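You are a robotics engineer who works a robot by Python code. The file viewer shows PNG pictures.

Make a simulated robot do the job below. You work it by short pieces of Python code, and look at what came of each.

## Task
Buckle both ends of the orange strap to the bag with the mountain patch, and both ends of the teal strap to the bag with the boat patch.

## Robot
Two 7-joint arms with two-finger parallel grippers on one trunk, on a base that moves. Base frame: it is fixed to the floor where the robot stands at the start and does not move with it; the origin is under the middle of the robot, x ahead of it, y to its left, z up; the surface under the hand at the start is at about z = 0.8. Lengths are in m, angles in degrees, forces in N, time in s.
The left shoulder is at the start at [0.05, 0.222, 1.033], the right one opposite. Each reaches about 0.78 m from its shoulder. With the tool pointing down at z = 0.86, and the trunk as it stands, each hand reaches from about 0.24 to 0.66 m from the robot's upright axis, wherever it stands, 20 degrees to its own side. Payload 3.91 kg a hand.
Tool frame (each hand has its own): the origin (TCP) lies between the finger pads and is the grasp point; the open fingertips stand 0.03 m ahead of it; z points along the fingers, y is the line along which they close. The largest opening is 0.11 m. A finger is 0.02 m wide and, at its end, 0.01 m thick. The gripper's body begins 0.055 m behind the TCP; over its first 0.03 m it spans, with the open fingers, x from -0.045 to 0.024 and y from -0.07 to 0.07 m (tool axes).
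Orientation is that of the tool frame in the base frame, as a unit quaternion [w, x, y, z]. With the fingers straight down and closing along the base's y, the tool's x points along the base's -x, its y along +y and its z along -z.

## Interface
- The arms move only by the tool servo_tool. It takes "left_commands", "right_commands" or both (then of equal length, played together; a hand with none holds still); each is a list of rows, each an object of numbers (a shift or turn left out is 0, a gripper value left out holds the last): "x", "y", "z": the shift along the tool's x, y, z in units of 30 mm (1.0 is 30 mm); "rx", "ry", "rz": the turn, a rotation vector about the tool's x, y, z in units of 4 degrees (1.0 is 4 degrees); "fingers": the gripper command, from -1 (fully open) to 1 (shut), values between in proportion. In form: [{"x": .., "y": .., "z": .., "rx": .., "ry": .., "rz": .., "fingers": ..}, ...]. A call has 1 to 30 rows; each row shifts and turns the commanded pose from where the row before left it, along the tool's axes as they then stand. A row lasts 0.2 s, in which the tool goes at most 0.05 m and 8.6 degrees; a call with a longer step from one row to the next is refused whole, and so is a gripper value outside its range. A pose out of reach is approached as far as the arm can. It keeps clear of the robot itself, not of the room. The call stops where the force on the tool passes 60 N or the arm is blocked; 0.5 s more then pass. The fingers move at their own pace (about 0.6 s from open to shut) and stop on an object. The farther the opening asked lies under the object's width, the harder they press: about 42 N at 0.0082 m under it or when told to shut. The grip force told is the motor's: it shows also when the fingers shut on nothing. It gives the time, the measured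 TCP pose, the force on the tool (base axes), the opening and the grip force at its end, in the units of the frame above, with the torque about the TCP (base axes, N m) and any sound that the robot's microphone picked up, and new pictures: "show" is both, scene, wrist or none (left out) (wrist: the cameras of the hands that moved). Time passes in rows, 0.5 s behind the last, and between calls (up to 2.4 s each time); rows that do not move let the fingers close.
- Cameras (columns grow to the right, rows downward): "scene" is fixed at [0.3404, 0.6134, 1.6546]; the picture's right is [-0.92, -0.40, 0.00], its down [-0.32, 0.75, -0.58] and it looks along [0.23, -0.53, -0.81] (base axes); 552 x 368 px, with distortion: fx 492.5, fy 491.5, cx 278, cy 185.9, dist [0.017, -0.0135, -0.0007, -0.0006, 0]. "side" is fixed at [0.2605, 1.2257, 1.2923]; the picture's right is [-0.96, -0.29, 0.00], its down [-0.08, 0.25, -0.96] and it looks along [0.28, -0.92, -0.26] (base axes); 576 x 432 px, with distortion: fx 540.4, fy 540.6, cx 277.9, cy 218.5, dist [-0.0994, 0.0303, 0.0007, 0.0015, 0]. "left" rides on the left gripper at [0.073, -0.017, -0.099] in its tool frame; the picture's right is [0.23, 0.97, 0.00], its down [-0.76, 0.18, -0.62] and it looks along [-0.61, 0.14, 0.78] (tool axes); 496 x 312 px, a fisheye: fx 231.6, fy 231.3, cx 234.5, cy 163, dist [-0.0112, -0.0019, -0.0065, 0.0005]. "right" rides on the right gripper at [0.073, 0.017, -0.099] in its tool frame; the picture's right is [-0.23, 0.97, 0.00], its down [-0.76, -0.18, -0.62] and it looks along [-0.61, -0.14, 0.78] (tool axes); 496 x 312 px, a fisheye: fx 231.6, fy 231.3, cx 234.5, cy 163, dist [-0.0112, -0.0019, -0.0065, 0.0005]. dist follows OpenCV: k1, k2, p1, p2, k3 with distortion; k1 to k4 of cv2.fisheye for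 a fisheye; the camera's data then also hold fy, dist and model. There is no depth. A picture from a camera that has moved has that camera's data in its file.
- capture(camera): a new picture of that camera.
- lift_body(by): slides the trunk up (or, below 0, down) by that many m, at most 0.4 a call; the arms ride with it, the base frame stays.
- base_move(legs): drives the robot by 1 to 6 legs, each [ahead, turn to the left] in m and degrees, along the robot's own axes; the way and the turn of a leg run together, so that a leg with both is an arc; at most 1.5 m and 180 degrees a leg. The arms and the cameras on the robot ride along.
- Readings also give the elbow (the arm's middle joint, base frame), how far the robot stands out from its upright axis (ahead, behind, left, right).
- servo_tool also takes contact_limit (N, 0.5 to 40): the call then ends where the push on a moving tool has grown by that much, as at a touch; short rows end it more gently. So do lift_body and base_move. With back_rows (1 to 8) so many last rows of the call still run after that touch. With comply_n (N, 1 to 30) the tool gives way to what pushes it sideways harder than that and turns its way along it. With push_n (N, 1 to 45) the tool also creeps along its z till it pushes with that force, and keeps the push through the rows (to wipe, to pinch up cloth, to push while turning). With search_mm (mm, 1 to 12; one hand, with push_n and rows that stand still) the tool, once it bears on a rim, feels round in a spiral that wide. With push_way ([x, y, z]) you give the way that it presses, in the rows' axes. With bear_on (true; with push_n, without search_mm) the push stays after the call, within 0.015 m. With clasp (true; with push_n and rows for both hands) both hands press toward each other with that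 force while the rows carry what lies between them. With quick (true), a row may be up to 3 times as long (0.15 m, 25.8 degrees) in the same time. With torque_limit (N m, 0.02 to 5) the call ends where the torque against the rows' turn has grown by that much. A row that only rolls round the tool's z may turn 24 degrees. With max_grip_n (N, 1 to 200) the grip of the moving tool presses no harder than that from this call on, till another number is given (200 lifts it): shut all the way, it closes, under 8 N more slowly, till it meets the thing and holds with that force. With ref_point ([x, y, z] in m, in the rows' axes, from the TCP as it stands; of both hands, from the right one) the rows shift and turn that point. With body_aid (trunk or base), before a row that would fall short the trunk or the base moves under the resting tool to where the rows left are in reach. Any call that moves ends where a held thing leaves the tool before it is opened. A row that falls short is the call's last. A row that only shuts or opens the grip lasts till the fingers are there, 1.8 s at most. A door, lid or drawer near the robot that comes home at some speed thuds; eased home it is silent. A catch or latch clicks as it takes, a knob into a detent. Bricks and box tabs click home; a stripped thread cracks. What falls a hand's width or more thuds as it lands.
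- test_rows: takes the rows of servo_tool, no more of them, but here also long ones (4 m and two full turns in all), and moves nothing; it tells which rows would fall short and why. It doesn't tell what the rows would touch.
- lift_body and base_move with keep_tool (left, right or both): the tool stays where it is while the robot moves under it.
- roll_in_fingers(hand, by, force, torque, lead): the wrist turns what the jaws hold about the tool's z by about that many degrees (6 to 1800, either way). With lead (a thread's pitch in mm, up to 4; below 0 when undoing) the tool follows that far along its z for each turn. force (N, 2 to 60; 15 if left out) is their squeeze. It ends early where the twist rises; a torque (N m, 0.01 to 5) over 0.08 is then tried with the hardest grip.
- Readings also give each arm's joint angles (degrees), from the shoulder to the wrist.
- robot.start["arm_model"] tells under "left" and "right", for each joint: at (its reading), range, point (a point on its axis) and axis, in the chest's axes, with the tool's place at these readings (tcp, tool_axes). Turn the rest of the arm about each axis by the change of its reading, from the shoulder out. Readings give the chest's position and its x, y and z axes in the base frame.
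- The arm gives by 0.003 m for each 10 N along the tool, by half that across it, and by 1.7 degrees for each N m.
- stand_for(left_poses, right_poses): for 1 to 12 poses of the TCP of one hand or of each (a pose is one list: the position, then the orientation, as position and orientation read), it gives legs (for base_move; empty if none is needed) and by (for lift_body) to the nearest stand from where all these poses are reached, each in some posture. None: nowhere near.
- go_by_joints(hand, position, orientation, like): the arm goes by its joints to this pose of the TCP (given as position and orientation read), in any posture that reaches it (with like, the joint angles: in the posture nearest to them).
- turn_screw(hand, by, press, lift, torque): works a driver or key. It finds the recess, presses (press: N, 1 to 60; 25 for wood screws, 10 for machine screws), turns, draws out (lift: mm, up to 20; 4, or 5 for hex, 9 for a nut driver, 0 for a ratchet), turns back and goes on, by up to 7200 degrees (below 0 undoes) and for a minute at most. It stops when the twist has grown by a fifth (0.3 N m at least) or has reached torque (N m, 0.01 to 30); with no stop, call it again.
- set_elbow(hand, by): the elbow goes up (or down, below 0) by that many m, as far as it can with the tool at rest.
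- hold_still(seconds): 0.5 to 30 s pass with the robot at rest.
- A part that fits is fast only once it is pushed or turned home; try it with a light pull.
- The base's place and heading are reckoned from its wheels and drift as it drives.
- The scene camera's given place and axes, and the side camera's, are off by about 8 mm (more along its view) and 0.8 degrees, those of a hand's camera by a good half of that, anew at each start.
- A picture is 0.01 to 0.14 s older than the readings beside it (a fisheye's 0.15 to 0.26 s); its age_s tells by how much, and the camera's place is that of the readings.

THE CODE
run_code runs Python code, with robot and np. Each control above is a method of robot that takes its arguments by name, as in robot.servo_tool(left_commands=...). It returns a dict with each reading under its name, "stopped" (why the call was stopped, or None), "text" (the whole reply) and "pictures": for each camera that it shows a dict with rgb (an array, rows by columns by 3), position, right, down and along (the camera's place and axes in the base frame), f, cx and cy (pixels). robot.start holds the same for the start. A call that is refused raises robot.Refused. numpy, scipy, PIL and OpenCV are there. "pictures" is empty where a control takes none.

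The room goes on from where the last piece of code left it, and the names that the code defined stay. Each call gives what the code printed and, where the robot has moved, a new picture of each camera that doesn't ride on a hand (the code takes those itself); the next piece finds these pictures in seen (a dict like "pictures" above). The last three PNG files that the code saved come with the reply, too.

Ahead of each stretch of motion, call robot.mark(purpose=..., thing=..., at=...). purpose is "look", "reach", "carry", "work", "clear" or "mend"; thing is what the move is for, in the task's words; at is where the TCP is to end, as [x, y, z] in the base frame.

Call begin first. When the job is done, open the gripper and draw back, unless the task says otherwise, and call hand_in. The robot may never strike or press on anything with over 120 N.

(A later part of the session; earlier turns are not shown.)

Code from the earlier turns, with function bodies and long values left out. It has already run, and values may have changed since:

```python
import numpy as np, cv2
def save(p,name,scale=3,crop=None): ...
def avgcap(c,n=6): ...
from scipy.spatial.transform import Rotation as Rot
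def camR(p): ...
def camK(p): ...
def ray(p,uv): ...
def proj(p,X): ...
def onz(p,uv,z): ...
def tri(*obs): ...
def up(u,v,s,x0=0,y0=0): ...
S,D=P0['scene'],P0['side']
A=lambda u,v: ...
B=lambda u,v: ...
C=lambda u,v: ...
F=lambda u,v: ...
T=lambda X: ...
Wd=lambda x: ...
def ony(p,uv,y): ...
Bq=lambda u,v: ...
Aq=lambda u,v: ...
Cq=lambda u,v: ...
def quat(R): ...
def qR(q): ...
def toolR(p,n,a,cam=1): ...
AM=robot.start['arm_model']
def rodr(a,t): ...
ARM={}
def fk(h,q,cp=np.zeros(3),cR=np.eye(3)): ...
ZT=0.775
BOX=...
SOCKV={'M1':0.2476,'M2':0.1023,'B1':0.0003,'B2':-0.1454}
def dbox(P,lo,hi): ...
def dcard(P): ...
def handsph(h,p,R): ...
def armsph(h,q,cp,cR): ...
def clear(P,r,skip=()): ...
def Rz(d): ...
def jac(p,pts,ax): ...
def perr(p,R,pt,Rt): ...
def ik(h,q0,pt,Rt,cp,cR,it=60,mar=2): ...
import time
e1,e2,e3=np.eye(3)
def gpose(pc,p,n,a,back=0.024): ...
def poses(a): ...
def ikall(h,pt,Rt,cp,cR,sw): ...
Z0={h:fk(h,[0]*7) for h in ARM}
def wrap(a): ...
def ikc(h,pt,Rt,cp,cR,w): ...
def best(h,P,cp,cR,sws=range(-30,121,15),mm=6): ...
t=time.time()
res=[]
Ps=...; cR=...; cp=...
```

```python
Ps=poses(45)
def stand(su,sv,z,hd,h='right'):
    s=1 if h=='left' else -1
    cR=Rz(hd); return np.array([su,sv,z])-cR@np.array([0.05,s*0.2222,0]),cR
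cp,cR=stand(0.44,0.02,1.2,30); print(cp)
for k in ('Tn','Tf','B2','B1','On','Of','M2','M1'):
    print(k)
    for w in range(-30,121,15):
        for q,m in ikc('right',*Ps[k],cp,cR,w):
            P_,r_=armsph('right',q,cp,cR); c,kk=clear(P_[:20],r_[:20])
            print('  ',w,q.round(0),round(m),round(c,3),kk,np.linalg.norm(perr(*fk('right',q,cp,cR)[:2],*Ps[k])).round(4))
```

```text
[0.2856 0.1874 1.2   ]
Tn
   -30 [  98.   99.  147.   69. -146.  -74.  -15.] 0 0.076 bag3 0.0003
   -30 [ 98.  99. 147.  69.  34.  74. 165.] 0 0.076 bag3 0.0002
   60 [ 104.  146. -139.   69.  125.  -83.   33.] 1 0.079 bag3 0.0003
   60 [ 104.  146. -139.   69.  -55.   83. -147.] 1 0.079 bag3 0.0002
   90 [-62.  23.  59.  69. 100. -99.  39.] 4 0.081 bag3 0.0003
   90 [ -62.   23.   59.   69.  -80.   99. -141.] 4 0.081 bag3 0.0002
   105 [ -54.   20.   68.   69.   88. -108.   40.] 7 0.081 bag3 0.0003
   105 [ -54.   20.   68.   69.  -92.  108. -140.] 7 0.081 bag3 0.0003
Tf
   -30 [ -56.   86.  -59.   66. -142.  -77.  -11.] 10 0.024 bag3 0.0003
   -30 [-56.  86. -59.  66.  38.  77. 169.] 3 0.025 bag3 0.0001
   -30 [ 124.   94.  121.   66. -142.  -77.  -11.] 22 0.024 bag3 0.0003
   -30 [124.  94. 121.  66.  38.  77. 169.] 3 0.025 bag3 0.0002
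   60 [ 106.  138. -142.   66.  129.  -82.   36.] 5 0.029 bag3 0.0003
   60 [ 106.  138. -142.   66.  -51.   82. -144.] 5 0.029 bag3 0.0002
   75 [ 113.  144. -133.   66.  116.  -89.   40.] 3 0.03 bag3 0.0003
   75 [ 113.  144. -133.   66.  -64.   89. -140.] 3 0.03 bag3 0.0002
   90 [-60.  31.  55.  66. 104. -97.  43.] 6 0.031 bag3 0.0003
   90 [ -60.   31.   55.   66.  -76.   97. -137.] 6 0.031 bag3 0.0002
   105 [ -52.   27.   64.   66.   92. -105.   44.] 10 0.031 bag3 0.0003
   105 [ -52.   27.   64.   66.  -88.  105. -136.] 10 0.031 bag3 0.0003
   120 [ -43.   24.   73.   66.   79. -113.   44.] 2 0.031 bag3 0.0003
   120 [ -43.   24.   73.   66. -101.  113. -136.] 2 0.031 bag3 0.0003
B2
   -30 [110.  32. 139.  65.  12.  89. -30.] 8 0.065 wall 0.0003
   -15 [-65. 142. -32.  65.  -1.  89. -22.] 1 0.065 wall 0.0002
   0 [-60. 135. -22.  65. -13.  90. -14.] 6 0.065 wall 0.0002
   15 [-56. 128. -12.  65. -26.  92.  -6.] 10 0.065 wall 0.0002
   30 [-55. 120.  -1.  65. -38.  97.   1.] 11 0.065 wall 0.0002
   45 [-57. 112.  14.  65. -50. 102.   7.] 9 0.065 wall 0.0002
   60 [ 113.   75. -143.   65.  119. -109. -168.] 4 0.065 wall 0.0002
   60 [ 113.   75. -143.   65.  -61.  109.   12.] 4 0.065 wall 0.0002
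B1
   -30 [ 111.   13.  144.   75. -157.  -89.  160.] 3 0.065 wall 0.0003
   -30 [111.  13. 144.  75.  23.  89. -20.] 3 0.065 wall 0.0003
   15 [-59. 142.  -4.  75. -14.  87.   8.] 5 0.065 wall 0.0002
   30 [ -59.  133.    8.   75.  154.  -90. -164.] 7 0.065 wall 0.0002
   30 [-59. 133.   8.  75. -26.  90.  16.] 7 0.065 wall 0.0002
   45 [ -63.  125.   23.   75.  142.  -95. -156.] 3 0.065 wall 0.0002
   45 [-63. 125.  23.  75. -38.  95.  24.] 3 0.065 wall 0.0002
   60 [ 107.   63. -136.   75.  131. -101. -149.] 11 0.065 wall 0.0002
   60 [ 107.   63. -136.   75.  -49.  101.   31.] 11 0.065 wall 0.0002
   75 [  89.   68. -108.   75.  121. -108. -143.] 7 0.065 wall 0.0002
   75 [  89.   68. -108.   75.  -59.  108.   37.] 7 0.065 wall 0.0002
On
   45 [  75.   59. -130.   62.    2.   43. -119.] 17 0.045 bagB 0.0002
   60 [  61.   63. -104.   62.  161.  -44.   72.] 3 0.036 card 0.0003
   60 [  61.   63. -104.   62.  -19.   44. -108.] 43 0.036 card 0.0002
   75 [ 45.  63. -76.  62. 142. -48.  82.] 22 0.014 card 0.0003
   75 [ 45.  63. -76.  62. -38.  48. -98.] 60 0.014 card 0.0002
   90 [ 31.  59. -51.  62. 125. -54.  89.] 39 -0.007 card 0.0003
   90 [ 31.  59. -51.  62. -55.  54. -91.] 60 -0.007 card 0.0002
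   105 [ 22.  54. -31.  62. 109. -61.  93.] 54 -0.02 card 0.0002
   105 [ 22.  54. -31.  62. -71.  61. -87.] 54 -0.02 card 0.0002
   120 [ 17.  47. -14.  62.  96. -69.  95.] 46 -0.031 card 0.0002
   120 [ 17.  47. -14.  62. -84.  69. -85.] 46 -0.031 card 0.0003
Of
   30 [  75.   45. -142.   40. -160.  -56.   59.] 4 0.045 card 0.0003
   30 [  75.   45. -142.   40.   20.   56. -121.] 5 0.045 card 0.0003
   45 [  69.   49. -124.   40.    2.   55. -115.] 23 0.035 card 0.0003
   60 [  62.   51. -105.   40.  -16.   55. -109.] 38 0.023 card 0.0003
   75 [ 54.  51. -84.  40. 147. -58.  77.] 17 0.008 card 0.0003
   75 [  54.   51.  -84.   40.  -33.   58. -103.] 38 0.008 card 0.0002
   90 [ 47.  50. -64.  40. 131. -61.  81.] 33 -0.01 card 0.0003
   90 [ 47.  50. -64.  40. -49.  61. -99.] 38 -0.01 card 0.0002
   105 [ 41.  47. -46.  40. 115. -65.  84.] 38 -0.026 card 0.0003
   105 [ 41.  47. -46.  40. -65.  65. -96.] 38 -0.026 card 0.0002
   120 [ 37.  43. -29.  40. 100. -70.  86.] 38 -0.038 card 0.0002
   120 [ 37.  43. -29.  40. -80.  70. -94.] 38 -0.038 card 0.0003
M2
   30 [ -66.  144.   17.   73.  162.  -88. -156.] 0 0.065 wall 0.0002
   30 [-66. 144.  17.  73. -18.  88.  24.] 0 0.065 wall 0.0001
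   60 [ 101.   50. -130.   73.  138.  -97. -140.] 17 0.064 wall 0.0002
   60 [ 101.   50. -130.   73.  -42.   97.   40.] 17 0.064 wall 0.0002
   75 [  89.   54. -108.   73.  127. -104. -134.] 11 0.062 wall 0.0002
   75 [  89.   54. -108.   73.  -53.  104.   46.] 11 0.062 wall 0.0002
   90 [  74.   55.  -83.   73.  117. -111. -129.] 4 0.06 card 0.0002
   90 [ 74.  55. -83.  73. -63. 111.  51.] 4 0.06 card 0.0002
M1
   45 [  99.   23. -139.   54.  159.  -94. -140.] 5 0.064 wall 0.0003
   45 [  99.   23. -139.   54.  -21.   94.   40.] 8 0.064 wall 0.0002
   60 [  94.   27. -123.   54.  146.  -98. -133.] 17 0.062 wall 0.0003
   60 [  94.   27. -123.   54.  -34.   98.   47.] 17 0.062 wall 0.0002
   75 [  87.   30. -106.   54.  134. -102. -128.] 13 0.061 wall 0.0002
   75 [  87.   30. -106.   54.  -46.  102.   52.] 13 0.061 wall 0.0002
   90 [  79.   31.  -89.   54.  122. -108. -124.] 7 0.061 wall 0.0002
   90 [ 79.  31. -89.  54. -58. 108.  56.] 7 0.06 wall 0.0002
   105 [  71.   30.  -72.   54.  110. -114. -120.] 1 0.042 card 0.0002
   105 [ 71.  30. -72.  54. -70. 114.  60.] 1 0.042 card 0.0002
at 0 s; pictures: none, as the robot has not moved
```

```python
def nat(h,q): return q[0]>-10 and q[2]<30
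def best2(h,P,cp,cR,mm=8,sws=range(30,151,10)):
    b=None
    for w in sws:
        for q,m in ikc(h,*P,cp,cR,w):
            if m<mm or not nat(h,q): continue
            if h=='right' and q[5]<0: continue
            Pp,r=armsph(h,q,cp,cR); c,k=clear(Pp[:20],r[:20],skip=('wall','bag3'))
            if b is None or c>b[0]: b=(round(float(c),3),k,w,q.round(0),round(m))
    return b
res=[];t=time.time()
PA={a:poses(a) for a in (40,45,50,55)}
for h in('right',):
  s=1 if h=='left' else -1
  for hd in (0,10,20,30):
    su={0:0.43,10:0.44,20:0.45,30:0.455}[hd]
    for sv in (-0.15,-0.1,-0.05,0.0):
      for z in (1.17,1.2,1.23):
        cp,cR=stand(su,sv,z,-s*hd,h)
        bo=None
        for a in (40,45,50):
            bs=[best2(h,PA[a][k],cp,cR) for k in ('Of','On','M1','M2')]
            if all(bs):
                c=min(b[0] for b in bs)
                if bo is None or c>bo[0]: bo=(c,a,[(b[0],b[1],b[2],b[4]) for b in bs])
        if bo is None: continue
        bt=[]
        for a in (45,55):
            bs=[best2(h,PA[a][k],cp,cR) for k in ('Tf','Tn','B1','B2')]
            bt.append([(b[2],b[4]) if b else None for b in bs])
        res.append((bo[0],hd,sv,z,bo[1:],bt))
res.sort(reverse=True)
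for r in res[:30]: print(r)
print(time.time()-t)
```

```text
(0.055, 30, -0.05, 1.23, (40, [(0.072, 'card', 40, 13), (0.055, 'bagB', 50, 21), (0.098, 'card', 50, 9), (0.133, 'card', 50, 11)]), [[None, None, (60, 17), (60, 10)], [None, None, (60, 10), (70, 14)]])
(0.055, 30, -0.05, 1.2, (40, [(0.063, 'card', 40, 9), (0.055, 'bagB', 50, 16), (0.086, 'card', 50, 10), (0.114, 'card', 50, 10)]), [[None, None, (60, 13), None], [None, None, (70, 23), (80, 9)]])
(0.054, 30, 0.0, 1.23, (40, [(0.07, 'card', 40, 15), (0.054, 'bagB', 50, 24), (0.118, 'card', 50, 15), (0.137, 'card', 50, 9)]), [[None, None, (60, 14), (60, 9)], [None, None, (70, 23), (80, 9)]])
(0.054, 30, 0.0, 1.2, (40, [(0.063, 'card', 40, 10), (0.054, 'bagB', 50, 18), (0.102, 'card', 50, 14), (0.107, 'card', 60, 16)]), [[None, None, (60, 9), None], [None, None, (70, 17), None]])
(0.053, 20, 0.0, 1.23, (40, [(0.066, 'card', 40, 12), (0.053, 'B1', 50, 20), (0.115, 'card', 50, 15), (0.136, 'card', 50, 11)]), [[None, None, (60, 18), (60, 10)], [None, None, (60, 12), (70, 15)]])
(0.053, 20, 0.0, 1.2, (40, [(0.06, 'card', 40, 8), (0.053, 'bagB', 50, 16), (0.1, 'card', 50, 15), (0.117, 'card', 50, 10)]), [[None, None, (60, 15), (60, 8)], [None, None, (60, 9), (70, 13)]])
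(0.051, 10, 0.0, 1.23, (40, [(0.055, 'card', 40, 10), (0.051, 'B1', 50, 17), (0.109, 'card', 50, 12), (0.133, 'card', 50, 13)]), [[None, None, (50, 9), (60, 9)], [None, None, (60, 17), (60, 13)]])
(0.047, 20, -0.05, 1.23, (45, [(0.056, 'card', 40, 12), (0.047, 'bagB', 50, 19), (0.113, 'card', 50, 15), (0.14, 'card', 50, 12)]), [[None, None, (60, 19), (60, 13)], [None, None, (60, 15), (70, 18)]])
(0.047, 20, -0.05, 1.2, (45, [(0.053, 'card', 40, 9), (0.047, 'bagB', 50, 16), (0.097, 'card', 50, 16), (0.121, 'card', 50, 11)]), [[None, None, (60, 17), (60, 11)], [None, None, (60, 13), (70, 15)]])
(0.043, 30, -0.1, 1.23, (50, [(0.047, 'card', 40, 15), (0.043, 'bagB', 40, 11), (0.105, 'card', 50, 16), (0.144, 'card', 50, 11)]), [[None, None, (60, 19), (60, 12)], [None, None, (60, 14), (70, 20)]])
(0.043, 10, 0.0, 1.2, (40, [(0.043, 'card', 50, 18), (0.052, 'B1', 50, 15), (0.094, 'card', 50, 12), (0.116, 'card', 50, 13)]), [[(90, 8), (80, 9), (60, 15), None], [None, (90, 9), (60, 15), (60, 9)]])
(0.043, 10, -0.05, 1.23, (45, [(0.043, 'card', 40, 9), (0.046, 'bagB', 50, 16), (0.102, 'card', 50, 12), (0.139, 'card', 50, 13)]), [[None, None, (50, 10), (60, 12)], [None, None, (60, 19), (60, 14)]])
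(0.042, 30, -0.05, 1.17, (40, [(0.042, 'card', 50, 17), (0.055, 'bagB', 50, 11), (0.07, 'card', 50, 9), (0.094, 'card', 50, 8)]), [[None, None, (60, 10), None], [None, None, (70, 19), None]])
(0.041, 30, 0.0, 1.17, (40, [(0.041, 'card', 50, 18), (0.053, 'bagB', 50, 12), (0.082, 'card', 50, 14), (0.087, 'card', 60, 14)]), [[None, None, (70, 10), None], [None, None, (70, 11), None]])
(0.04, 20, 0.0, 1.17, (40, [(0.04, 'card', 50, 17), (0.053, 'bagB', 50, 12), (0.082, 'card', 50, 13), (0.097, 'card', 50, 9)]), [[(60, 9), None, (60, 12), None], [(80, 9), None, (70, 18), None]])
(0.038, 30, -0.1, 1.2, (50, [(0.049, 'card', 40, 12), (0.038, 'B2', 50, 19), (0.092, 'card', 50, 16), (0.124, 'card', 50, 10)]), [[None, None, (60, 17), (70, 9)], [None, None, (60, 12), (70, 10)]])
(0.038, 20, -0.1, 1.23, (50, [(0.04, 'card', 40, 12), (0.038, 'B2', 50, 19), (0.094, 'card', 50, 13), (0.143, 'card', 50, 13)]), [[None, None, (50, 10), (60, 16)], [None, None, (60, 18), (60, 9)]])
(0.036, 30, -0.1, 1.17, (50, [(0.037, 'card', 50, 20), (0.036, 'B2', 50, 15), (0.075, 'card', 50, 15), (0.104, 'card', 50, 9)]), [[None, None, (60, 14), None], [None, None, (60, 9), (80, 9)]])
(0.036, 20, -0.1, 1.2, (50, [(0.045, 'card', 40, 9), (0.036, 'B2', 50, 16), (0.088, 'card', 50, 14), (0.124, 'card', 50, 13)]), [[None, None, (50, 8), (60, 13)], [None, None, (60, 17), (70, 18)]])
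(0.035, 10, -0.05, 1.2, (45, [(0.035, 'card', 50, 18), (0.046, 'bagB', 50, 14), (0.091, 'card', 50, 13), (0.12, 'card', 50, 14)]), [[None, None, (50, 10), (60, 10)], [None, None, (60, 18), (60, 11)]])
(0.035, 0, 0.0, 1.2, (40, [(0.035, 'card', 50, 16), (0.049, 'B1', 50, 13), (0.088, 'card', 50, 8), (0.113, 'card', 50, 14)]), [[None, (100, 9), (50, 11), (50, 9)], [(30, 12), None, (50, 9), (60, 16)]])
(0.034, 20, -0.1, 1.17, (50, [(0.034, 'card', 50, 17), (0.035, 'B2', 50, 14), (0.072, 'card', 50, 14), (0.103, 'card', 50, 13)]), [[None, None, (60, 18), (60, 9)], [None, None, (60, 16), (70, 15)]])
(0.034, 10, 0.0, 1.17, (40, [(0.034, 'card', 50, 16), (0.049, 'card', 50, 12), (0.077, 'card', 50, 11), (0.097, 'card', 50, 12)]), [[(30, 9), (60, 9), (60, 13), None], [None, (80, 9), (60, 14), (70, 9)]])
(0.033, 20, -0.05, 1.17, (45, [(0.033, 'card', 50, 17), (0.046, 'B2', 50, 13), (0.08, 'card', 50, 15), (0.101, 'card', 50, 11)]), [[(60, 10), None, (60, 16), None], [None, None, (60, 11), (70, 12)]])
(0.028, 10, -0.05, 1.17, (45, [(0.028, 'card', 50, 16), (0.045, 'B2', 50, 12), (0.08, 'card', 40, 8), (0.1, 'card', 50, 14)]), [[(30, 15), (30, 8), (50, 9), None], [(90, 9), None, (60, 18), (70, 12)]])
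(0.027, 0, 0.0, 1.17, (40, [(0.027, 'card', 50, 15), (0.045, 'card', 50, 12), (0.078, 'card', 40, 8), (0.095, 'card', 50, 12)]), [[(40, 10), (30, 15), (50, 11), None], [None, None, (50, 9), (60, 14)]])
(0.013, 0, 0.0, 1.23, (45, [(0.013, 'card', 40, 9), (0.043, 'bagB', 50, 16), (0.118, 'card', 50, 11), (0.14, 'card', 50, 14)]), [[None, None, (50, 12), (50, 11)], [(30, 10), None, (50, 10), (60, 18)]])
(0.013, 0, -0.05, 1.2, (50, [(0.013, 'card', 50, 16), (0.032, 'B2', 50, 14), (0.084, 'card', 70, 8), (0.127, 'card', 50, 16)]), [[(30, 17), None, (50, 13), (50, 9)], [None, None, (50, 12), (60, 17)]])
(0.009, 0, -0.05, 1.17, (50, [(0.009, 'card', 50, 15), (0.03, 'B2', 50, 13), (0.075, 'card', 60, 8), (0.117, 'card', 40, 8)]), [[(30, 21), (40, 12), (50, 13), None], [(30, 8), None, (50, 12), (60, 15)]])
5.809713840484619
at 0 s; pictures: none, as the robot has not moved
```

```python
def swr(h,P,cp,cR,mm=5,cm=0.025):
    o=[]
    for w in range(20,171,10):
        for q,m in ikc(h,*P,cp,cR,w):
            if m<mm or not nat(h,q) or q[5]<0: continue
            Pp,r=armsph(h,q,cp,cR); c,k=clear(Pp[:20],r[:20],skip=('wall','bag3'))
            if c>cm: o.append((w,round(m)))
    return (o[0][0],o[-1][0],max(x[1] for x in o)) if o else None
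PA[60]=poses(60)
res=[]
for hd in (-10,0,10,20):
  for su in (0.35,0.39,0.43):
    for sv in (-0.1,-0.17,-0.24):
      for z in (1.12,1.17,1.22):
        cp,cR=stand(su,sv,z,hd)
        if cp[0]>0.385: continue
        for a in (45,55):
            bs=[swr('right',PA[a][k],cp,cR) for k in ('Tf','Tn','B1','B2')]
            if all(bs): res.append((min(b[2] for b in bs),hd,su,sv,z,a,cp[:2].round(3),bs))
res.sort(key=lambda r:-r[0])
for r in res[:30]: print(r)
```

```text
(19, -10, 0.39, -0.1, 1.22, 55, array([0.379, 0.128]), [(30, 60, 36), (30, 40, 23), (40, 90, 22), (50, 80, 19)])
(18, -10, 0.39, -0.17, 1.22, 55, array([0.379, 0.058]), [(40, 50, 36), (30, 40, 29), (40, 100, 18), (40, 90, 21)])
(17, 0, 0.43, -0.17, 1.12, 55, array([0.38 , 0.052]), [(20, 100, 30), (20, 80, 24), (40, 90, 21), (50, 80, 17)])
(16, -10, 0.39, -0.17, 1.12, 55, array([0.379, 0.058]), [(50, 60, 33), (40, 60, 29), (30, 80, 17), (40, 70, 16)])
(16, 0, 0.39, -0.17, 1.17, 55, array([0.34 , 0.052]), [(40, 40, 16), (30, 30, 22), (40, 90, 18), (50, 80, 17)])
(16, 0, 0.39, -0.24, 1.22, 55, array([ 0.34 , -0.018]), [(30, 40, 29), (20, 30, 21), (40, 100, 16), (40, 90, 22)])
(16, 0, 0.43, -0.24, 1.12, 55, array([ 0.38 , -0.018]), [(30, 50, 19), (20, 40, 16), (30, 90, 21), (40, 80, 20)])
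(16, 10, 0.43, -0.24, 1.12, 55, array([ 0.342, -0.03 ]), [(20, 50, 19), (20, 30, 16), (40, 90, 19), (50, 80, 20)])
(15, -10, 0.35, -0.1, 1.22, 55, array([0.339, 0.128]), [(30, 130, 40), (30, 50, 30), (40, 80, 17), (40, 80, 15)])
(15, 0, 0.43, -0.24, 1.17, 45, array([ 0.38 , -0.018]), [(40, 40, 19), (20, 30, 16), (40, 80, 15), (40, 80, 15)])
(15, 10, 0.43, -0.17, 1.12, 55, array([0.342, 0.04 ]), [(20, 80, 23), (20, 60, 15), (40, 90, 21), (60, 80, 16)])
(14, -10, 0.39, -0.1, 1.12, 55, array([0.379, 0.128]), [(50, 50, 37), (30, 60, 28), (40, 80, 17), (50, 70, 14)])
(14, 0, 0.35, -0.1, 1.22, 55, array([0.3  , 0.122]), [(30, 50, 31), (20, 30, 17), (40, 80, 16), (50, 80, 14)])
(14, 0, 0.35, -0.17, 1.22, 55, array([0.3  , 0.052]), [(30, 50, 35), (30, 30, 19), (40, 80, 14), (50, 80, 15)])
(14, 0, 0.43, -0.1, 1.12, 55, array([0.38 , 0.122]), [(20, 100, 28), (20, 90, 21), (40, 80, 20), (50, 70, 14)])
(13, 0, 0.39, -0.17, 1.12, 55, array([0.34 , 0.052]), [(40, 60, 33), (20, 90, 29), (40, 80, 17), (50, 70, 13)])
(13, 0, 0.39, -0.24, 1.12, 55, array([ 0.34 , -0.018]), [(40, 50, 22), (30, 50, 18), (40, 80, 13), (40, 80, 16)])
(13, 0, 0.43, -0.17, 1.17, 55, array([0.38 , 0.052]), [(30, 30, 22), (20, 20, 13), (40, 100, 25), (50, 90, 21)])
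(13, 10, 0.39, -0.24, 1.12, 55, array([ 0.302, -0.03 ]), [(30, 50, 22), (20, 50, 18), (40, 80, 13), (50, 80, 14)])
(13, 20, 0.39, -0.24, 1.12, 55, array([ 0.267, -0.048]), [(30, 60, 20), (20, 40, 13), (40, 80, 13), (50, 80, 14)])
(12, 0, 0.35, -0.1, 1.17, 55, array([0.3  , 0.122]), [(40, 40, 16), (30, 30, 19), (40, 70, 14), (50, 70, 12)])
(12, 0, 0.43, -0.17, 1.12, 45, array([0.38 , 0.052]), [(20, 90, 22), (20, 80, 19), (40, 70, 14), (50, 60, 12)])
(12, 0, 0.43, -0.17, 1.17, 45, array([0.38 , 0.052]), [(30, 50, 29), (20, 40, 20), (40, 80, 17), (50, 70, 12)])
(12, 10, 0.39, -0.17, 1.12, 55, array([0.302, 0.04 ]), [(20, 90, 30), (20, 80, 24), (40, 80, 16), (50, 70, 12)])
(12, 10, 0.43, -0.17, 1.17, 45, array([0.342, 0.04 ]), [(20, 40, 23), (20, 30, 14), (40, 80, 15), (50, 70, 12)])
(12, 20, 0.39, -0.17, 1.12, 55, array([0.267, 0.022]), [(20, 80, 23), (20, 60, 15), (50, 80, 14), (60, 70, 12)])
(11, -10, 0.39, -0.17, 1.17, 55, array([0.379, 0.058]), [(50, 50, 39), (40, 40, 11), (40, 90, 18), (40, 80, 17)])
(11, 10, 0.39, -0.17, 1.17, 55, array([0.302, 0.04 ]), [(30, 30, 21), (20, 20, 11), (40, 90, 18), (50, 80, 17)])
(11, 20, 0.43, -0.17, 1.12, 55, array([0.307, 0.022]), [(20, 70, 17), (20, 50, 11), (50, 90, 21), (60, 80, 12)])
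(10, -10, 0.35, -0.17, 1.22, 55, array([0.339, 0.058]), [(40, 70, 48), (30, 50, 36), (40, 80, 10), (40, 80, 16)])
at 0 s; pictures: none, as the robot has not moved
```

```python
def show(Ps,keys,cp,cR,h='right',sws=range(20,151,20)):
  for k in keys:
    print(k)
    for w in sws:
        for q,m in ikc(h,*Ps[k],cp,cR,w):
            if not nat(h,q): continue
            P_,r_=armsph(h,q,cp,cR); c,kk=clear(P_[:20],r_[:20],skip=('wall',))
            print('  ',w,q.round(0),round(m),round(c,3),kk)
for st in [(0.39,-0.17,1.15,10),(0.44,-0.03,1.2,15)]:
    cp,cR=stand(*st); print('=====',st,cp)
    show(PA[50],('Tf','Tn','B2','B1'),cp,cR)
```

```text
===== (0.39, -0.17, 1.15, 10) [0.3022 0.0401 1.15  ]
Tf
   20 [  -6.  103.  -68.  110.    2.   41. -160.] 12 0.026 bag3
   40 [  63.  105. -123.  110.  153.  -45.   44.] 11 0.031 bag3
   40 [  63.  105. -123.  110.  -27.   45. -136.] 24 0.031 bag3
   60 [  96.  117. -143.  110.  131.  -55.   61.] 4 0.037 bag3
   60 [  96.  117. -143.  110.  -49.   55. -119.] 4 0.037 bag3
   80 [ 114.  130. -146.  110.  115.  -69.   71.] 1 0.039 bag3
   80 [ 114.  130. -146.  110.  -65.   69. -109.] 1 0.039 bag3
   100 [ 127.  143. -143.  110.  102.  -85.   77.] 4 0.039 bag3
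   100 [ 127.  143. -143.  110.  -78.   85. -103.] 4 0.039 bag3
Tn
   20 [  33.  105. -108.  115.   -9.   39. -158.] 14 0.077 bag3
   40 [  74.  115. -136.  115.  143.  -46.   45.] 11 0.083 bag3
   40 [  74.  115. -136.  115.  -37.   46. -135.] 11 0.083 bag3
   60 [  95.  128. -143.  115.  123.  -59.   60.] 4 0.088 bag3
   60 [  95.  128. -143.  115.  -57.   59. -120.] 4 0.088 bag3
   80 [ 109.  141. -142.  115.  110.  -74.   68.] 5 0.09 bag3
   80 [ 109.  141. -142.  115.  -70.   74. -112.] 5 0.09 bag3
B2
   60 [ 104.   34. -126.   64.  135. -105. -148.] 10 0.152 card
   60 [ 104.   34. -126.   64.  -45.  105.   32.] 10 0.152 card
   80 [  92.   38. -102.   64.  120. -114. -141.] 1 0.144 card
   80 [  92.   38. -102.   64.  -60.  114.   39.] 1 0.144 card
B1
   40 [ 106.    8. -141.   52.  158. -100. -146.] 6 0.109 card
   40 [ 106.    8. -141.   52.  -22.  100.   34.] 6 0.109 card
   60 [  99.   14. -121.   52.  142. -104. -138.] 11 0.097 card
   60 [  99.   14. -121.   52.  -38.  104.   42.] 11 0.097 card
   80 [  91.   17. -101.   52.  126. -110. -132.] 5 0.082 card
   80 [  91.   17. -101.   52.  -54.  110.   48.] 5 0.082 card
===== (0.44, -0.03, 1.2, 15) [0.3342 0.1717 1.2   ]
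Tf
   80 [ 121.  136. -142.   75.  114.  -90.   46.] 5 0.032 bag3
   80 [ 121.  136. -142.   75.  -66.   90. -134.] 5 0.032 bag3
   100 [ 131.  145. -132.   75.   99. -102.   49.] 2 0.033 bag3
   100 [ 131.  145. -132.   75.  -81.  102. -131.] 2 0.033 bag3
Tn
   60 [ 107.  134. -146.   78.  126.  -81.   36.] 1 0.08 bag3
   60 [ 107.  134. -146.   78.  -54.   81. -144.] 1 0.08 bag3
   80 [ 117.  144. -137.   78.  110.  -93.   42.] 3 0.082 bag3
   80 [ 117.  144. -137.   78.  -70.   93. -138.] 3 0.082 bag3
B2
   60 [ 108.   60. -136.   76.  123. -101. -159.] 11 0.134 card
   60 [ 108.   60. -136.   76.  -57.  101.   21.] 11 0.134 card
   80 [  85.   65. -100.   76.  109. -112. -153.] 3 0.114 card
   80 [  85.   65. -100.   76.  -71.  112.   27.] 3 0.114 card
B1
   60 [ 104.   44. -130.   80.  133.  -94. -142.] 17 0.124 card
   60 [ 104.   44. -130.   80.  -47.   94.   38.] 17 0.124 card
   80 [  87.   50. -102.   80.  119. -104. -135.] 11 0.093 card
   80 [  87.   50. -102.   80.  -61.  104.   45.] 11 0.093 card
at 0 s; pictures: none, as the robot has not moved
```

```python
def swr2(h,P,cp,cR,mm=5,cm=0.02,sg=-1):
    o=[]
    for w in range(10,171,10):
        for q,m in ikc(h,*P,cp,cR,w):
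            if m<mm or not nat(h,q) or q[5]*sg<0: continue
            Pp,r=armsph(h,q,cp,cR); c,k=clear(Pp[:20],r[:20],skip=('wall','bag3'))
            if c>cm: o.append((w,round(m),round(float(c),3)))
    return (o[0][0],o[-1][0],max(x[1] for x in o),max(x[2] for x in o)) if o else None
for hd,su in ((-30,0.45),(-45,0.45),(-60,0.445),(-75,0.435)):
  for sv in (-0.05,0.02):
    for z in (1.2,):
      for a in (40,50):
        cp,cR=stand(su,sv,z,hd,'left')
        print(hd,sv,z,a,cp[:2].round(3))
        for sg in (-1,1): print('    ',sg,[(k,swr2('left',PA[a][k],cp,cR,sg=sg)) for k in ('Tf','Tn','B2','B1','On','Of','M2','M1')])
```

```text
-30 -0.05 1.2 40 [ 0.296 -0.217]
     -1 [('Tf', (50, 90, 22, 0.115)), ('Tn', (60, 100, 19, 0.11)), ('B2', (50, 80, 15, 0.117)), ('B1', (60, 60, 9, 0.109)), ('On', (50, 70, 34, 0.046)), ('Of', (40, 70, 38, 0.06)), ('M2', None), ('M1', None)]
     1 [('Tf', (50, 90, 22, 0.115)), ('Tn', (60, 100, 19, 0.11)), ('B2', (50, 80, 15, 0.117)), ('B1', (60, 60, 9, 0.109)), ('On', (50, 70, 31, 0.046)), ('Of', (40, 70, 38, 0.06)), ('M2', None), ('M1', None)]
-30 -0.05 1.2 50 [ 0.296 -0.217]
     -1 [('Tf', (60, 90, 16, 0.093)), ('Tn', (70, 100, 13, 0.089)), ('B2', (60, 90, 20, 0.12)), ('B1', (70, 80, 13, 0.108)), ('On', (40, 60, 29, 0.038)), ('Of', (40, 60, 34, 0.042)), ('M2', (70, 70, 7, 0.099)), ('M1', None)]
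     1 [('Tf', (60, 90, 16, 0.093)), ('Tn', (70, 100, 13, 0.089)), ('B2', (60, 90, 20, 0.12)), ('B1', (70, 80, 13, 0.108)), ('On', (40, 60, 25, 0.038)), ('Of', (40, 60, 34, 0.042)), ('M2', (70, 70, 7, 0.099)), ('M1', None)]
-30 0.02 1.2 40 [ 0.296 -0.147]
     -1 [('Tf', (70, 80, 12, 0.051)), ('Tn', (80, 90, 9, 0.044)), ('B2', (50, 80, 16, 0.112)), ('B1', (60, 70, 12, 0.109)), ('On', (50, 70, 29, 0.046)), ('Of', (40, 70, 33, 0.06)), ('M2', (60, 60, 7, 0.109)), ('M1', None)]
     1 [('Tf', (70, 80, 12, 0.051)), ('Tn', (80, 90, 9, 0.044)), ('B2', (50, 80, 16, 0.112)), ('B1', (60, 70, 12, 0.109)), ('On', (50, 70, 25, 0.046)), ('Of', (40, 70, 33, 0.06)), ('M2', (60, 60, 7, 0.109)), ('M1', None)]
-30 0.02 1.2 50 [ 0.296 -0.147]
     -1 [('Tf', (80, 90, 6, 0.038)), ('Tn', None), ('B2', (50, 100, 22, 0.127)), ('B1', (60, 80, 17, 0.124)), ('On', (40, 70, 26, 0.039)), ('Of', (40, 60, 30, 0.04)), ('M2', (70, 80, 11, 0.107)), ('M1', None)]
     1 [('Tf', (80, 90, 6, 0.038)), ('Tn', None), ('B2', (50, 100, 22, 0.127)), ('B1', (60, 80, 17, 0.124)), ('On', (40, 70, 21, 0.039)), ('Of', (40, 60, 30, 0.04)), ('M2', (70, 80, 11, 0.107)), ('M1', None)]
-45 -0.05 1.2 40 [ 0.258 -0.172]
     -1 [('Tf', (50, 90, 24, 0.115)), ('Tn', (50, 100, 26, 0.127)), ('B2', (60, 80, 15, 0.107)), ('B1', None), ('On', (40, 70, 36, 0.046)), ('Of', (40, 70, 40, 0.06)), ('M2', None), ('M1', None)]
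     1 [('Tf', (50, 90, 24, 0.115)), ('Tn', (50, 100, 26, 0.127)), ('B2', (60, 80, 15, 0.107)), ('B1', None), ('On', (40, 70, 31, 0.046)), ('Of', (40, 70, 40, 0.06)), ('M2', None), ('M1', None)]
-45 -0.05 1.2 50 [ 0.258 -0.172]
     -1 [('Tf', (50, 90, 21, 0.101)), ('Tn', (60, 100, 20, 0.1)), ('B2', (70, 90, 20, 0.105)), ('B1', None), ('On', (40, 60, 31, 0.038)), ('Of', (30, 60, 37, 0.048)), ('M2', (50, 70, 9, 0.138)), ('M1', (30, 40, 9, 0.128))]
     1 [('Tf', (50, 90, 21, 0.101)), ('Tn', (60, 100, 20, 0.1)), ('B2', (70, 90, 20, 0.105)), ('B1', None), ('On', (40, 60, 25, 0.038)), ('Of', (30, 60, 37, 0.048)), ('M2', (40, 70, 23, 0.146)), ('M1', (30, 60, 17, 0.128))]
-45 0.02 1.2 40 [ 0.258 -0.102]
     -1 [('Tf', (50, 80, 23, 0.092)), ('Tn', (50, 90, 20, 0.106)), ('B2', (50, 80, 16, 0.112)), ('B1', (60, 70, 8, 0.109)), ('On', (40, 70, 33, 0.046)), ('Of', (40, 70, 36, 0.06)), ('M2', None), ('M1', None)]
     1 [('Tf', (50, 80, 20, 0.092)), ('Tn', (50, 90, 20, 0.106)), ('B2', (50, 80, 16, 0.112)), ('B1', (60, 70, 8, 0.109)), ('On', (40, 70, 25, 0.046)), ('Of', (40, 70, 35, 0.06)), ('M2', None), ('M1', None)]
-45 0.02 1.2 50 [ 0.258 -0.102]
     -1 [('Tf', (50, 90, 16, 0.086)), ('Tn', (60, 90, 14, 0.085)), ('B2', (60, 100, 22, 0.116)), ('B1', (70, 80, 11, 0.107)), ('On', (40, 70, 26, 0.039)), ('Of', (30, 60, 31, 0.045)), ('M2', (60, 80, 17, 0.126)), ('M1', None)]
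     1 [('Tf', (50, 90, 13, 0.086)), ('Tn', (60, 90, 14, 0.085)), ('B2', (60, 100, 22, 0.116)), ('B1', (70, 80, 11, 0.107)), ('On', (40, 70, 21, 0.039)), ('Of', (30, 60, 31, 0.045)), ('M2', (60, 80, 17, 0.126)), ('M1', (30, 60, 22, 0.145))]
-60 -0.05 1.2 40 [ 0.228 -0.118]
     -1 [('Tf', (50, 90, 25, 0.116)), ('Tn', (50, 100, 28, 0.127)), ('B2', (70, 80, 10, 0.091)), ('B1', (40, 60, 12, 0.13)), ('On', (40, 60, 42, 0.046)), ('Of', (30, 70, 44, 0.063)), ('M2', None), ('M1', None)]
     1 [('Tf', (50, 90, 25, 0.116)), ('Tn', (50, 100, 28, 0.127)), ('B2', (70, 80, 10, 0.091)), ('B1', (40, 60, 16, 0.13)), ('On', (40, 60, 29, 0.046)), ('Of', (30, 70, 40, 0.063)), ('M2', (20, 50, 17, 0.135)), ('M1', None)]
-60 -0.05 1.2 50 [ 0.228 -0.118]
     -1 [('Tf', (50, 90, 22, 0.101)), ('Tn', (50, 100, 22, 0.101)), ('B2', (80, 90, 14, 0.087)), ('B1', (30, 80, 18, 0.153)), ('On', (30, 60, 34, 0.04)), ('Of', (20, 60, 38, 0.047)), ('M2', (60, 70, 8, 0.123)), ('M1', (10, 40, 13, 0.13))]
     1 [('Tf', (50, 90, 22, 0.101)), ('Tn', (50, 100, 22, 0.101)), ('B2', (80, 90, 14, 0.087)), ('B1', (30, 80, 31, 0.153)), ('On', (30, 60, 26, 0.04)), ('Of', (20, 60, 38, 0.047)), ('M2', (20, 70, 30, 0.154)), ('M1', (10, 60, 21, 0.13))]
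-60 0.02 1.2 40 [ 0.228 -0.048]
     -1 [('Tf', (50, 80, 26, 0.093)), ('Tn', (50, 90, 25, 0.107)), ('B2', (60, 80, 15, 0.101)), ('B1', (70, 70, 7, 0.093)), ('On', (40, 70, 36, 0.046)), ('Of', (30, 70, 40, 0.063)), ('M2', (40, 60, 10, 0.13)), ('M1', (10, 10, 8, 0.124))]
     1 [('Tf', (50, 80, 20, 0.093)), ('Tn', (50, 90, 25, 0.107)), ('B2', (60, 80, 15, 0.101)), ('B1', (70, 70, 7, 0.093)), ('On', (40, 70, 26, 0.046)), ('Of', (30, 70, 36, 0.063)), ('M2', (40, 60, 14, 0.13)), ('M1', (10, 40, 14, 0.124))]
-60 0.02 1.2 50 [ 0.228 -0.048]
     -1 [('Tf', (50, 90, 18, 0.087)), ('Tn', (50, 90, 18, 0.101)), ('B2', (70, 100, 21, 0.102)), ('B1', (50, 80, 24, 0.136)), ('On', (40, 70, 31, 0.037)), ('Of', (30, 50, 34, 0.039)), ('M2', (40, 70, 16, 0.148)), ('M1', (10, 10, 7, 0.148))]
     1 [('Tf', (50, 90, 12, 0.087)), ('Tn', (50, 90, 18, 0.101)), ('B2', (70, 100, 21, 0.102)), ('B1', (50, 80, 26, 0.136)), ('On', (40, 70, 22, 0.037)), ('Of', (30, 50, 34, 0.039)), ('M2', (30, 70, 30, 0.153)), ('M1', (10, 60, 27, 0.148))]
-75 -0.05 1.2 40 [ 0.207 -0.059]
     -1 [('Tf', (50, 90, 30, 0.116)), ('Tn', (50, 90, 27, 0.127)), ('B2', (60, 70, 12, 0.103)), ('B1', (40, 60, 11, 0.129)), ('On', None), ('Of', (10, 40, 40, 0.061)), ('M2', None), ('M1', None)]
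     1 [('Tf', (50, 90, 26, 0.116)), ('Tn', (50, 90, 27, 0.127)), ('B2', (60, 70, 12, 0.103)), ('B1', (10, 60, 21, 0.143)), ('On', None), ('Of', (10, 40, 40, 0.061)), ('M2', (10, 50, 17, 0.135)), ('M1', None)]
-75 -0.05 1.2 50 [ 0.207 -0.059]
     -1 [('Tf', (50, 90, 21, 0.101)), ('Tn', (50, 100, 25, 0.101)), ('B2', (40, 90, 23, 0.142)), ('B1', (30, 80, 17, 0.155)), ('On', (20, 30, 44, 0.041)), ('Of', (10, 40, 31, 0.035)), ('M2', (60, 70, 7, 0.119)), ('M1', (20, 50, 11, 0.122))]
     1 [('Tf', (50, 90, 21, 0.101)), ('Tn', (50, 100, 25, 0.101)), ('B2', (40, 90, 30, 0.142)), ('B1', (10, 80, 31, 0.16)), ('On', (20, 30, 24, 0.041)), ('Of', (10, 40, 31, 0.035)), ('M2', (10, 70, 30, 0.157)), ('M1', (20, 50, 13, 0.122))]
-75 0.02 1.2 40 [0.207 0.011]
     -1 [('Tf', (50, 80, 25, 0.094)), ('Tn', (50, 90, 28, 0.109)), ('B2', (60, 80, 11, 0.097)), ('B1', (30, 70, 14, 0.135)), ('On', (40, 40, 44, 0.046)), ('Of', (20, 70, 39, 0.058)), ('M2', (40, 50, 9, 0.128)), ('M1', (10, 20, 9, 0.118))]
     1 [('Tf', (50, 80, 18, 0.094)), ('Tn', (50, 90, 24, 0.109)), ('B2', (60, 80, 11, 0.097)), ('B1', (30, 70, 19, 0.135)), ('On', (40, 40, 23, 0.046)), ('Of', (20, 70, 39, 0.058)), ('M2', (10, 50, 20, 0.141)), ('M1', (10, 30, 11, 0.118))]
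-75 0.02 1.2 50 [0.207 0.011]
     -1 [('Tf', (50, 90, 19, 0.089)), ('Tn', (50, 90, 20, 0.101)), ('B2', (80, 90, 15, 0.085)), ('B1', (30, 80, 23, 0.153)), ('On', (30, 60, 36, 0.037)), ('Of', (10, 40, 27, 0.028)), ('M2', (40, 70, 15, 0.148)), ('M1', (10, 10, 7, 0.147))]
     1 [('Tf', (50, 90, 11, 0.089)), ('Tn', (50, 90, 18, 0.101)), ('B2', (80, 90, 15, 0.085)), ('B1', (20, 80, 32, 0.157)), ('On', (30, 60, 25, 0.037)), ('Of', (10, 40, 27, 0.028)), ('M2', (10, 70, 31, 0.159)), ('M1', (10, 60, 25, 0.147))]
at 0 s; pictures: none, as the robot has not moved
```

```python
def show(Ps,keys,cp,cR,h='right',sws=range(20,151,20),mm=3):
  for k in keys:
    print(k)
    for w in sws:
        for q,m in ikc(h,*Ps[k],cp,cR,w):
            if m<mm: continue
            P_,r_=armsph(h,q,cp,cR); c,kk=clear(P_[:20],r_[:20],skip=('wall','bag3'))
            if c>0: print('  ',w,q.round(0),round(m),round(c,3),kk)
cp,cR=stand(0.445,0.0,1.2,-52,'left'); print(cp)
show(PA[50],('Tf','Tn','B2','B1','On','Of','M2','M1'),cp,cR,'left',range(0,101,15))
```

```text
[ 0.2391 -0.0974  1.2   ]
Tf
   45 [  82.   -5. -144.   66.  129.  -86.   17.] 3 0.101 table
   45 [  82.   -5. -144.   66.  -51.   86. -163.] 3 0.101 table
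   60 [  76.    1. -131.   66.  117.  -92.   22.] 16 0.077 card
   60 [  76.    1. -131.   66.  -63.   92. -158.] 14 0.077 card
   75 [  70.    6. -118.   66.  105. -100.   24.] 15 0.049 card
   75 [  70.    6. -118.   66.  -75.  100. -156.] 15 0.049 card
   90 [  62.    9. -105.   66.   92. -108.   26.] 7 0.025 card
   90 [  62.    9. -105.   66.  -88.  108. -154.] 7 0.025 card
Tn
   60 [  77.   -4. -133.   69.  121.  -89.   27.] 14 0.093 card
   60 [  77.   -4. -133.   69.  -59.   89. -153.] 14 0.093 card
   75 [  70.    1. -121.   69.  109.  -97.   31.] 18 0.065 card
   75 [  70.    1. -121.   69.  -71.   97. -149.] 18 0.065 card
   90 [  63.    4. -108.   69.   97. -105.   33.] 10 0.04 card
   90 [  63.    4. -108.   69.  -83.  105. -147.] 10 0.04 card
B2
   15 [-56. 141.  -6.  75.  -2.  80.  21.] 6 0.152 card
   30 [-56. 132.   6.  75. -15.  81.  30.] 10 0.145 card
   45 [ -60.  123.   20.   75.  152.  -85. -141.] 6 0.134 card
   45 [-60. 123.  20.  75. -28.  85.  39.] 6 0.134 card
   60 [ 111.   64. -139.   75.  140.  -90. -133.] 8 0.117 card
   60 [ 111.   64. -139.   75.  -40.   90.   47.] 8 0.117 card
   75 [  92.   70. -110.   75.  128.  -97. -127.] 18 0.095 card
   75 [  92.   70. -110.   75.  -52.   97.   53.] 18 0.095 card
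   90 [  66.   70.  -73.   75.  117. -105. -122.] 10 0.069 card
   90 [ 66.  70. -73.  75. -63. 105.  58.] 10 0.069 card
B1
   0 [-47. 137. -32.  82.  -0.  78.  -0.] 10 0.16 card
   15 [-40. 128. -26.  82. -13.  79.  10.] 19 0.158 card
   30 [ -33.  119.  -20.   82.  154.  -82. -160.] 10 0.152 card
   30 [-33. 119. -20.  82. -26.  82.  20.] 28 0.152 card
   45 [ -26.  110.  -15.   82.  142.  -88. -152.] 20 0.142 card
   45 [-26. 110. -15.  82. -38.  88.  28.] 27 0.142 card
   60 [ -17.  101.  -12.   82.  131.  -94. -145.] 21 0.124 card
   60 [-17. 101. -12.  82. -49.  94.  35.] 21 0.124 card
   75 [  25.   92.  -43.   82.  121. -103. -139.] 12 0.097 card
   75 [ 25.  92. -43.  82. -59. 103.  41.] 12 0.097 card
   90 [ -19.   82.   12.   82.  111. -112. -134.] 3 0.057 card
   90 [-19.  82.  12.  82. -69. 112.  46.] 3 0.057 card
On
   45 [  69.   63. -124.   61.   77.  -81.  -29.] 23 0.035 B1
   45 [  69.   63. -124.   61. -103.   81.  151.] 21 0.035 B1
   60 [ 53.  66. -96.  61.  64. -88. -31.] 27 0.026 B1
   60 [  53.   66.  -96.   61. -116.   88.  149.] 23 0.026 B1
   75 [ 35.  65. -67.  61.  51. -95. -35.] 20 0.013 card
   75 [  35.   65.  -67.   61. -129.   95.  145.] 20 0.013 card
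Of
   30 [  68.   54. -135.   38.   93.  -74.  -43.] 12 0.041 card
   30 [  68.   54. -135.   38.  -87.   74.  137.] 12 0.041 card
   45 [  61.   57. -116.   38.   79.  -79.  -44.] 31 0.032 card
   45 [  61.   57. -116.   38. -101.   79.  136.] 31 0.032 card
   60 [ 52.  58. -94.  38.  65. -83. -45.] 32 0.021 card
   60 [  52.   58.  -94.   38. -115.   83.  135.] 32 0.021 card
   75 [ 43.  57. -72.  38.  51. -88. -48.] 27 0.007 card
   75 [  43.   57.  -72.   38. -129.   88.  132.] 27 0.007 card
M2
   0 [141.  53. 135.  78.  -8.  79.  -8.] 12 0.158 card
   0 [-39. 127. -45.  78.  -8.  79.  -8.] 20 0.158 card
   15 [153.  59. 137.  78. -21.  82.   1.] 10 0.157 card
   15 [-27. 121. -43.  78. -21.  82.   1.] 26 0.157 card
   30 [167.  66. 137.  78. -34.  86.  10.] 3 0.153 card
   30 [-13. 114. -43.  78. -34.  86.  10.] 29 0.153 card
   45 [   6.  107.  -50.   78.  135.  -92. -163.] 9 0.144 card
   45 [  6. 107. -50.  78. -45.  92.  17.] 23 0.144 card
   60 [  38.  102.  -69.   78.  124. -100. -157.] 15 0.126 card
   60 [ 38. 102. -69.  78. -56. 100.  23.] 15 0.126 card
   75 [  84.  102. -103.   78.  113. -108. -152.] 7 0.089 card
   75 [  84.  102. -103.   78.  -67.  108.   28.] 7 0.089 card
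M1
   0 [155.  68. 117.  59. -18.  87. -22.] 15 0.144 card
   0 [-25. 112. -63.  59. -18.  87. -22.] 28 0.144 card
   15 [ -6. 109. -68.  59. 149. -90. 165.] 7 0.144 card
   15 [ -6. 109. -68.  59. -31.  90. -15.] 25 0.144 card
   30 [ 17. 107. -76.  59. -44.  95.  -9.] 20 0.141 card
   45 [ 43. 106. -88.  59. -56. 101.  -4.] 14 0.131 card
   60 [  69.  106. -101.   59.  -68.  107.   -0.] 8 0.106 card
at 0 s; pictures: none, as the robot has not moved
```

```python
def bb(h,P,cp,cR,mm=10):
    b=None
    for w in range(10,111,5):
        for q,m in ikc(h,*P,cp,cR,w):
            if m<mm or q[5]<0 or q[0]<-40 or q[2]>20: continue
            Pp,r=armsph(h,q,cp,cR); c,k=clear(Pp[:20],r[:20],skip=('wall','bag3'))
            sc=min(c,0.06)+m*0.0003
            if b is None or sc>b[0]: b=(sc,round(float(c),3),w,round(m),round(q[3]))
    return b[1:] if b else None
for hd in (-42,-50,-58):
  for su in (0.435,0.45):
    for sv in (-0.06,-0.02):
      for z in (1.19,1.22):
        cp,cR=stand(su,sv,z,hd,'left')
        print(hd,su,sv,z,cp[:2].round(3),'hip u',(cp+cR@np.array([0.03,0.18,0]))[0].round(3),[bb('left',PA[50][k],cp,cR) for k in ('Tf','B2','B1','On','Of','M2','M1')])
```

```text
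-42 0.435 -0.06 1.19 [ 0.249 -0.192] hip u 0.392 [(0.074, 70, 21, 84), (0.098, 70, 17, 77), (0.145, 35, 27, 78), (0.033, 40, 12, 61), (0.027, 35, 15, 37), (0.148, 20, 27, 70), (0.111, 20, 14, 38)]
-42 0.435 -0.06 1.22 [ 0.249 -0.192] hip u 0.392 [(0.077, 75, 20, 78), (0.125, 65, 21, 75), (0.113, 70, 13, 76), (0.036, 35, 12, 54), (0.023, 30, 17, 21), (0.164, 25, 27, 68), None]
-42 0.435 -0.02 1.19 [ 0.249 -0.152] hip u 0.392 [(0.06, 70, 18, 73), (0.104, 65, 20, 74), None, (0.034, 40, 10, 61), (0.027, 35, 13, 36), (0.15, 25, 27, 74), (0.131, 10, 21, 51)]
-42 0.435 -0.02 1.22 [ 0.249 -0.152] hip u 0.392 [(0.065, 75, 16, 67), (0.123, 65, 22, 72), (0.118, 70, 15, 77), (0.034, 40, 16, 53), (0.02, 35, 18, 20), (0.165, 30, 27, 72), (0.143, 25, 19, 48)]
-42 0.45 -0.06 1.19 [ 0.264 -0.192] hip u 0.407 [(0.073, 70, 20, 85), (0.099, 70, 19, 82), (0.144, 35, 28, 83), (0.035, 45, 18, 67), (0.044, 35, 12, 46), (0.147, 20, 27, 75), (0.123, 10, 20, 46)]
-42 0.45 -0.06 1.22 [ 0.264 -0.192] hip u 0.407 [(0.079, 75, 21, 79), (0.118, 70, 21, 80), (0.16, 40, 27, 81), (0.038, 40, 17, 60), (0.047, 30, 13, 35), (0.166, 20, 31, 73), (0.136, 20, 19, 43)]
-42 0.45 -0.02 1.19 [ 0.264 -0.152] hip u 0.407 [(0.06, 70, 19, 74), (0.098, 70, 20, 79), (0.14, 40, 28, 84), (0.036, 45, 15, 66), (0.04, 40, 16, 45), (0.146, 30, 28, 79), (0.135, 10, 24, 57)]
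-42 0.45 -0.02 1.22 [ 0.264 -0.152] hip u 0.407 [(0.064, 75, 18, 68), (0.117, 70, 22, 77), (0.12, 70, 16, 82), (0.039, 40, 15, 59), (0.047, 30, 10, 35), (0.165, 30, 30, 77), (0.153, 10, 26, 55)]
-50 0.435 -0.06 1.19 [ 0.233 -0.165] hip u 0.39 [(0.074, 70, 21, 84), (0.098, 70, 17, 77), (0.149, 30, 28, 78), (0.033, 40, 17, 61), (0.03, 30, 14, 37), (0.15, 10, 28, 70), (0.113, 10, 16, 38)]
-50 0.435 -0.06 1.22 [ 0.233 -0.165] hip u 0.39 [(0.088, 70, 20, 78), (0.117, 70, 19, 75), (0.167, 30, 31, 76), (0.039, 30, 11, 54), (0.024, 25, 18, 21), (0.168, 10, 31, 68), (0.124, 10, 17, 34)]
-50 0.435 -0.02 1.19 [ 0.233 -0.125] hip u 0.39 [(0.06, 70, 18, 73), (0.096, 70, 18, 74), (0.145, 35, 28, 79), (0.034, 40, 14, 61), (0.03, 30, 11, 36), (0.151, 20, 29, 74), (0.131, 10, 21, 51)]
-50 0.435 -0.02 1.22 [ 0.233 -0.125] hip u 0.39 [(0.065, 75, 16, 67), (0.123, 65, 21, 72), (0.159, 40, 29, 77), (0.036, 35, 14, 53), (0.021, 30, 18, 20), (0.169, 20, 31, 72), (0.146, 10, 23, 48)]
-50 0.45 -0.06 1.19 [ 0.248 -0.165] hip u 0.405 [(0.073, 70, 22, 85), (0.09, 75, 16, 82), (0.146, 30, 29, 83), (0.038, 40, 14, 67), (0.046, 30, 10, 46), (0.147, 20, 29, 75), (0.123, 10, 20, 46)]
-50 0.45 -0.06 1.22 [ 0.248 -0.165] hip u 0.405 [(0.088, 70, 21, 79), (0.118, 70, 21, 80), (0.165, 30, 32, 81), (0.04, 35, 16, 60), (0.049, 25, 13, 35), (0.167, 15, 32, 73), (0.138, 10, 21, 43)]
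-50 0.45 -0.02 1.19 [ 0.248 -0.125] hip u 0.405 [(0.06, 70, 19, 74), (0.098, 70, 20, 79), (0.143, 35, 30, 84), (0.039, 40, 11, 66), (0.043, 35, 14, 45), (0.147, 25, 30, 79), (0.135, 10, 24, 57)]
-50 0.45 -0.02 1.22 [ 0.248 -0.125] hip u 0.405 [(0.064, 75, 18, 68), (0.117, 70, 22, 77), (0.162, 35, 32, 82), (0.039, 40, 20, 59), (0.047, 30, 16, 35), (0.167, 25, 32, 77), (0.153, 10, 26, 55)]
-58 0.435 -0.06 1.19 [ 0.22  -0.135] hip u 0.389 [(0.074, 70, 21, 84), (0.131, 45, 26, 77), (0.15, 25, 30, 78), (0.033, 40, 25, 61), (0.032, 25, 15, 37), (0.15, 10, 29, 70), (0.113, 10, 16, 38)]
-58 0.435 -0.06 1.22 [ 0.22  -0.135] hip u 0.389 [(0.088, 70, 20, 78), (0.117, 70, 19, 75), (0.169, 25, 32, 76), (0.039, 30, 18, 54), (0.025, 20, 19, 21), (0.168, 10, 31, 68), (0.124, 10, 17, 34)]
-58 0.435 -0.02 1.19 [ 0.22  -0.095] hip u 0.389 [(0.06, 70, 18, 73), (0.096, 70, 17, 74), (0.148, 30, 30, 79), (0.034, 40, 20, 61), (0.032, 25, 11, 36), (0.152, 15, 30, 74), (0.131, 10, 21, 51)]
-58 0.435 -0.02 1.22 [ 0.22  -0.095] hip u 0.389 [(0.065, 75, 16, 67), (0.115, 70, 20, 72), (0.166, 30, 32, 77), (0.036, 35, 21, 53), (0.023, 20, 16, 20), (0.17, 15, 32, 72), (0.146, 10, 23, 48)]
-58 0.45 -0.06 1.19 [ 0.235 -0.135] hip u 0.404 [(0.073, 70, 23, 85), (0.135, 40, 30, 82), (0.146, 30, 31, 83), (0.038, 40, 22, 67), (0.044, 35, 26, 46), (0.148, 15, 30, 75), (0.123, 10, 20, 46)]
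-58 0.45 -0.06 1.22 [ 0.235 -0.135] hip u 0.404 [(0.088, 70, 22, 79), (0.11, 75, 18, 80), (0.165, 30, 33, 81), (0.04, 35, 22, 60), (0.047, 30, 28, 35), (0.167, 10, 33, 73), (0.138, 10, 21, 43)]
-58 0.45 -0.02 1.19 [ 0.235 -0.095] hip u 0.404 [(0.06, 70, 19, 74), (0.089, 75, 18, 79), (0.143, 35, 30, 84), (0.039, 40, 17, 66), (0.046, 30, 13, 45), (0.149, 20, 30, 79), (0.135, 10, 24, 57)]
-58 0.45 -0.02 1.22 [ 0.235 -0.095] hip u 0.404 [(0.064, 75, 18, 68), (0.117, 70, 22, 77), (0.165, 30, 33, 82), (0.04, 35, 19, 59), (0.047, 30, 23, 35), (0.168, 20, 34, 77), (0.153, 10, 26, 55)]
at 0 s; pictures: none, as the robot has not moved
```

```python
LOG=[]
def st(r,h='left'):
    global last
    last=r
    print('t',r['time_s'],'stopped',r['stopped'])
    print(' pos(T)',T(r[h+'_position']),'F(T)',T(r[h+'_wrist_force']).round(1),'tq',T(r[h+'_torque']).round(2),'w',r[h+'_width'],'g',r[h+'_grip_force'])
    print(' q',r[h+'_joint angles'],'elbow(T)',T(r[h+'_elbow']),'chest(T)',T(r['chest position']),'base',r['robot x, y, heading'])
    for l in r['text'].split('\n'):
        if not l.startswith(('left_','right_','time_s','trunk travel','robot x','stands out','chest')): print('  >',l)
robot.mark(purpose='reach',thing='teal strap',at=[0.3284,0.2351,1.298])
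r=robot.lift_body(by=0.175); st(r); print(r['text'])
P1={c:avgcap(c) for c in ['scene','side','left','right']}
save(P1['side'],'a.png',3); save(P1['scene'],'b.png',3); save(P1['right'],'c.png',3)
```

```text
t 2.7 stopped None
 pos(T) [0.3641 0.1759 1.2972] F(T) [ 0.3 -0.8  0.4] tq [0.   0.   0.03] w 0.11 g 0.1
 q [-11.5, 137.4, 44.7, 103.0, 141.8, -98.9, 41.8] elbow(T) [0.1783 0.3877 1.4284] chest(T) [ 0.     -0.0004  1.2062] base [-0.0003, 0.0003, 0.1]
time_s: 2.7
left_position: [0.3284, 0.2359, 1.2972]
left_orientation: [-0.001, -0.001, 1.0, 0.0]
left_wrist_force: [0.4, -0.7, 0.4]
left_torque: [0.0, 0.0, 0.03]
left_width: 0.11
left_grip_force: 0.1
left_joint angles: [-11.5, 137.4, 44.7, 103.0, 141.8, -98.9, 41.8]
left_elbow: [0.109, 0.4126, 1.4284]
right_position: [0.461, -0.0686, 1.2499]
right_orientation: [0.0, 0.001, 1.0, 0.0]
right_wrist_force: [0.3, -0.4, 0.7]
right_torque: [-0.01, 0.0, -0.02]
right_width: 0.11
right_grip_force: 0.0
right_joint angles: [110.5, 16.3, -74.8, 72.2, -76.2, 115.3, -118.2]
right_elbow: [0.3217, -0.2882, 1.3116]
trunk travel left (down, up): [-0.45, 0.032]
robot x, y, heading: [-0.0003, 0.0003, 0.1]
stands out: [0.507, 0.293, 0.488, 0.357]
chest position: [0.0001, -0.0004, 1.2062]
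chest axes: [[1.0, 0.0, 0.0], [0.0, 1.0, 0.0], [0.0, 0.0, 1.0]]
scene std 0.685819317560118
side std 0.6644694165712081
left std 4.023144831175374
right std 3.726642021402692
at 3 s; pictures: scene, side, a.png, b.png, c.png
```

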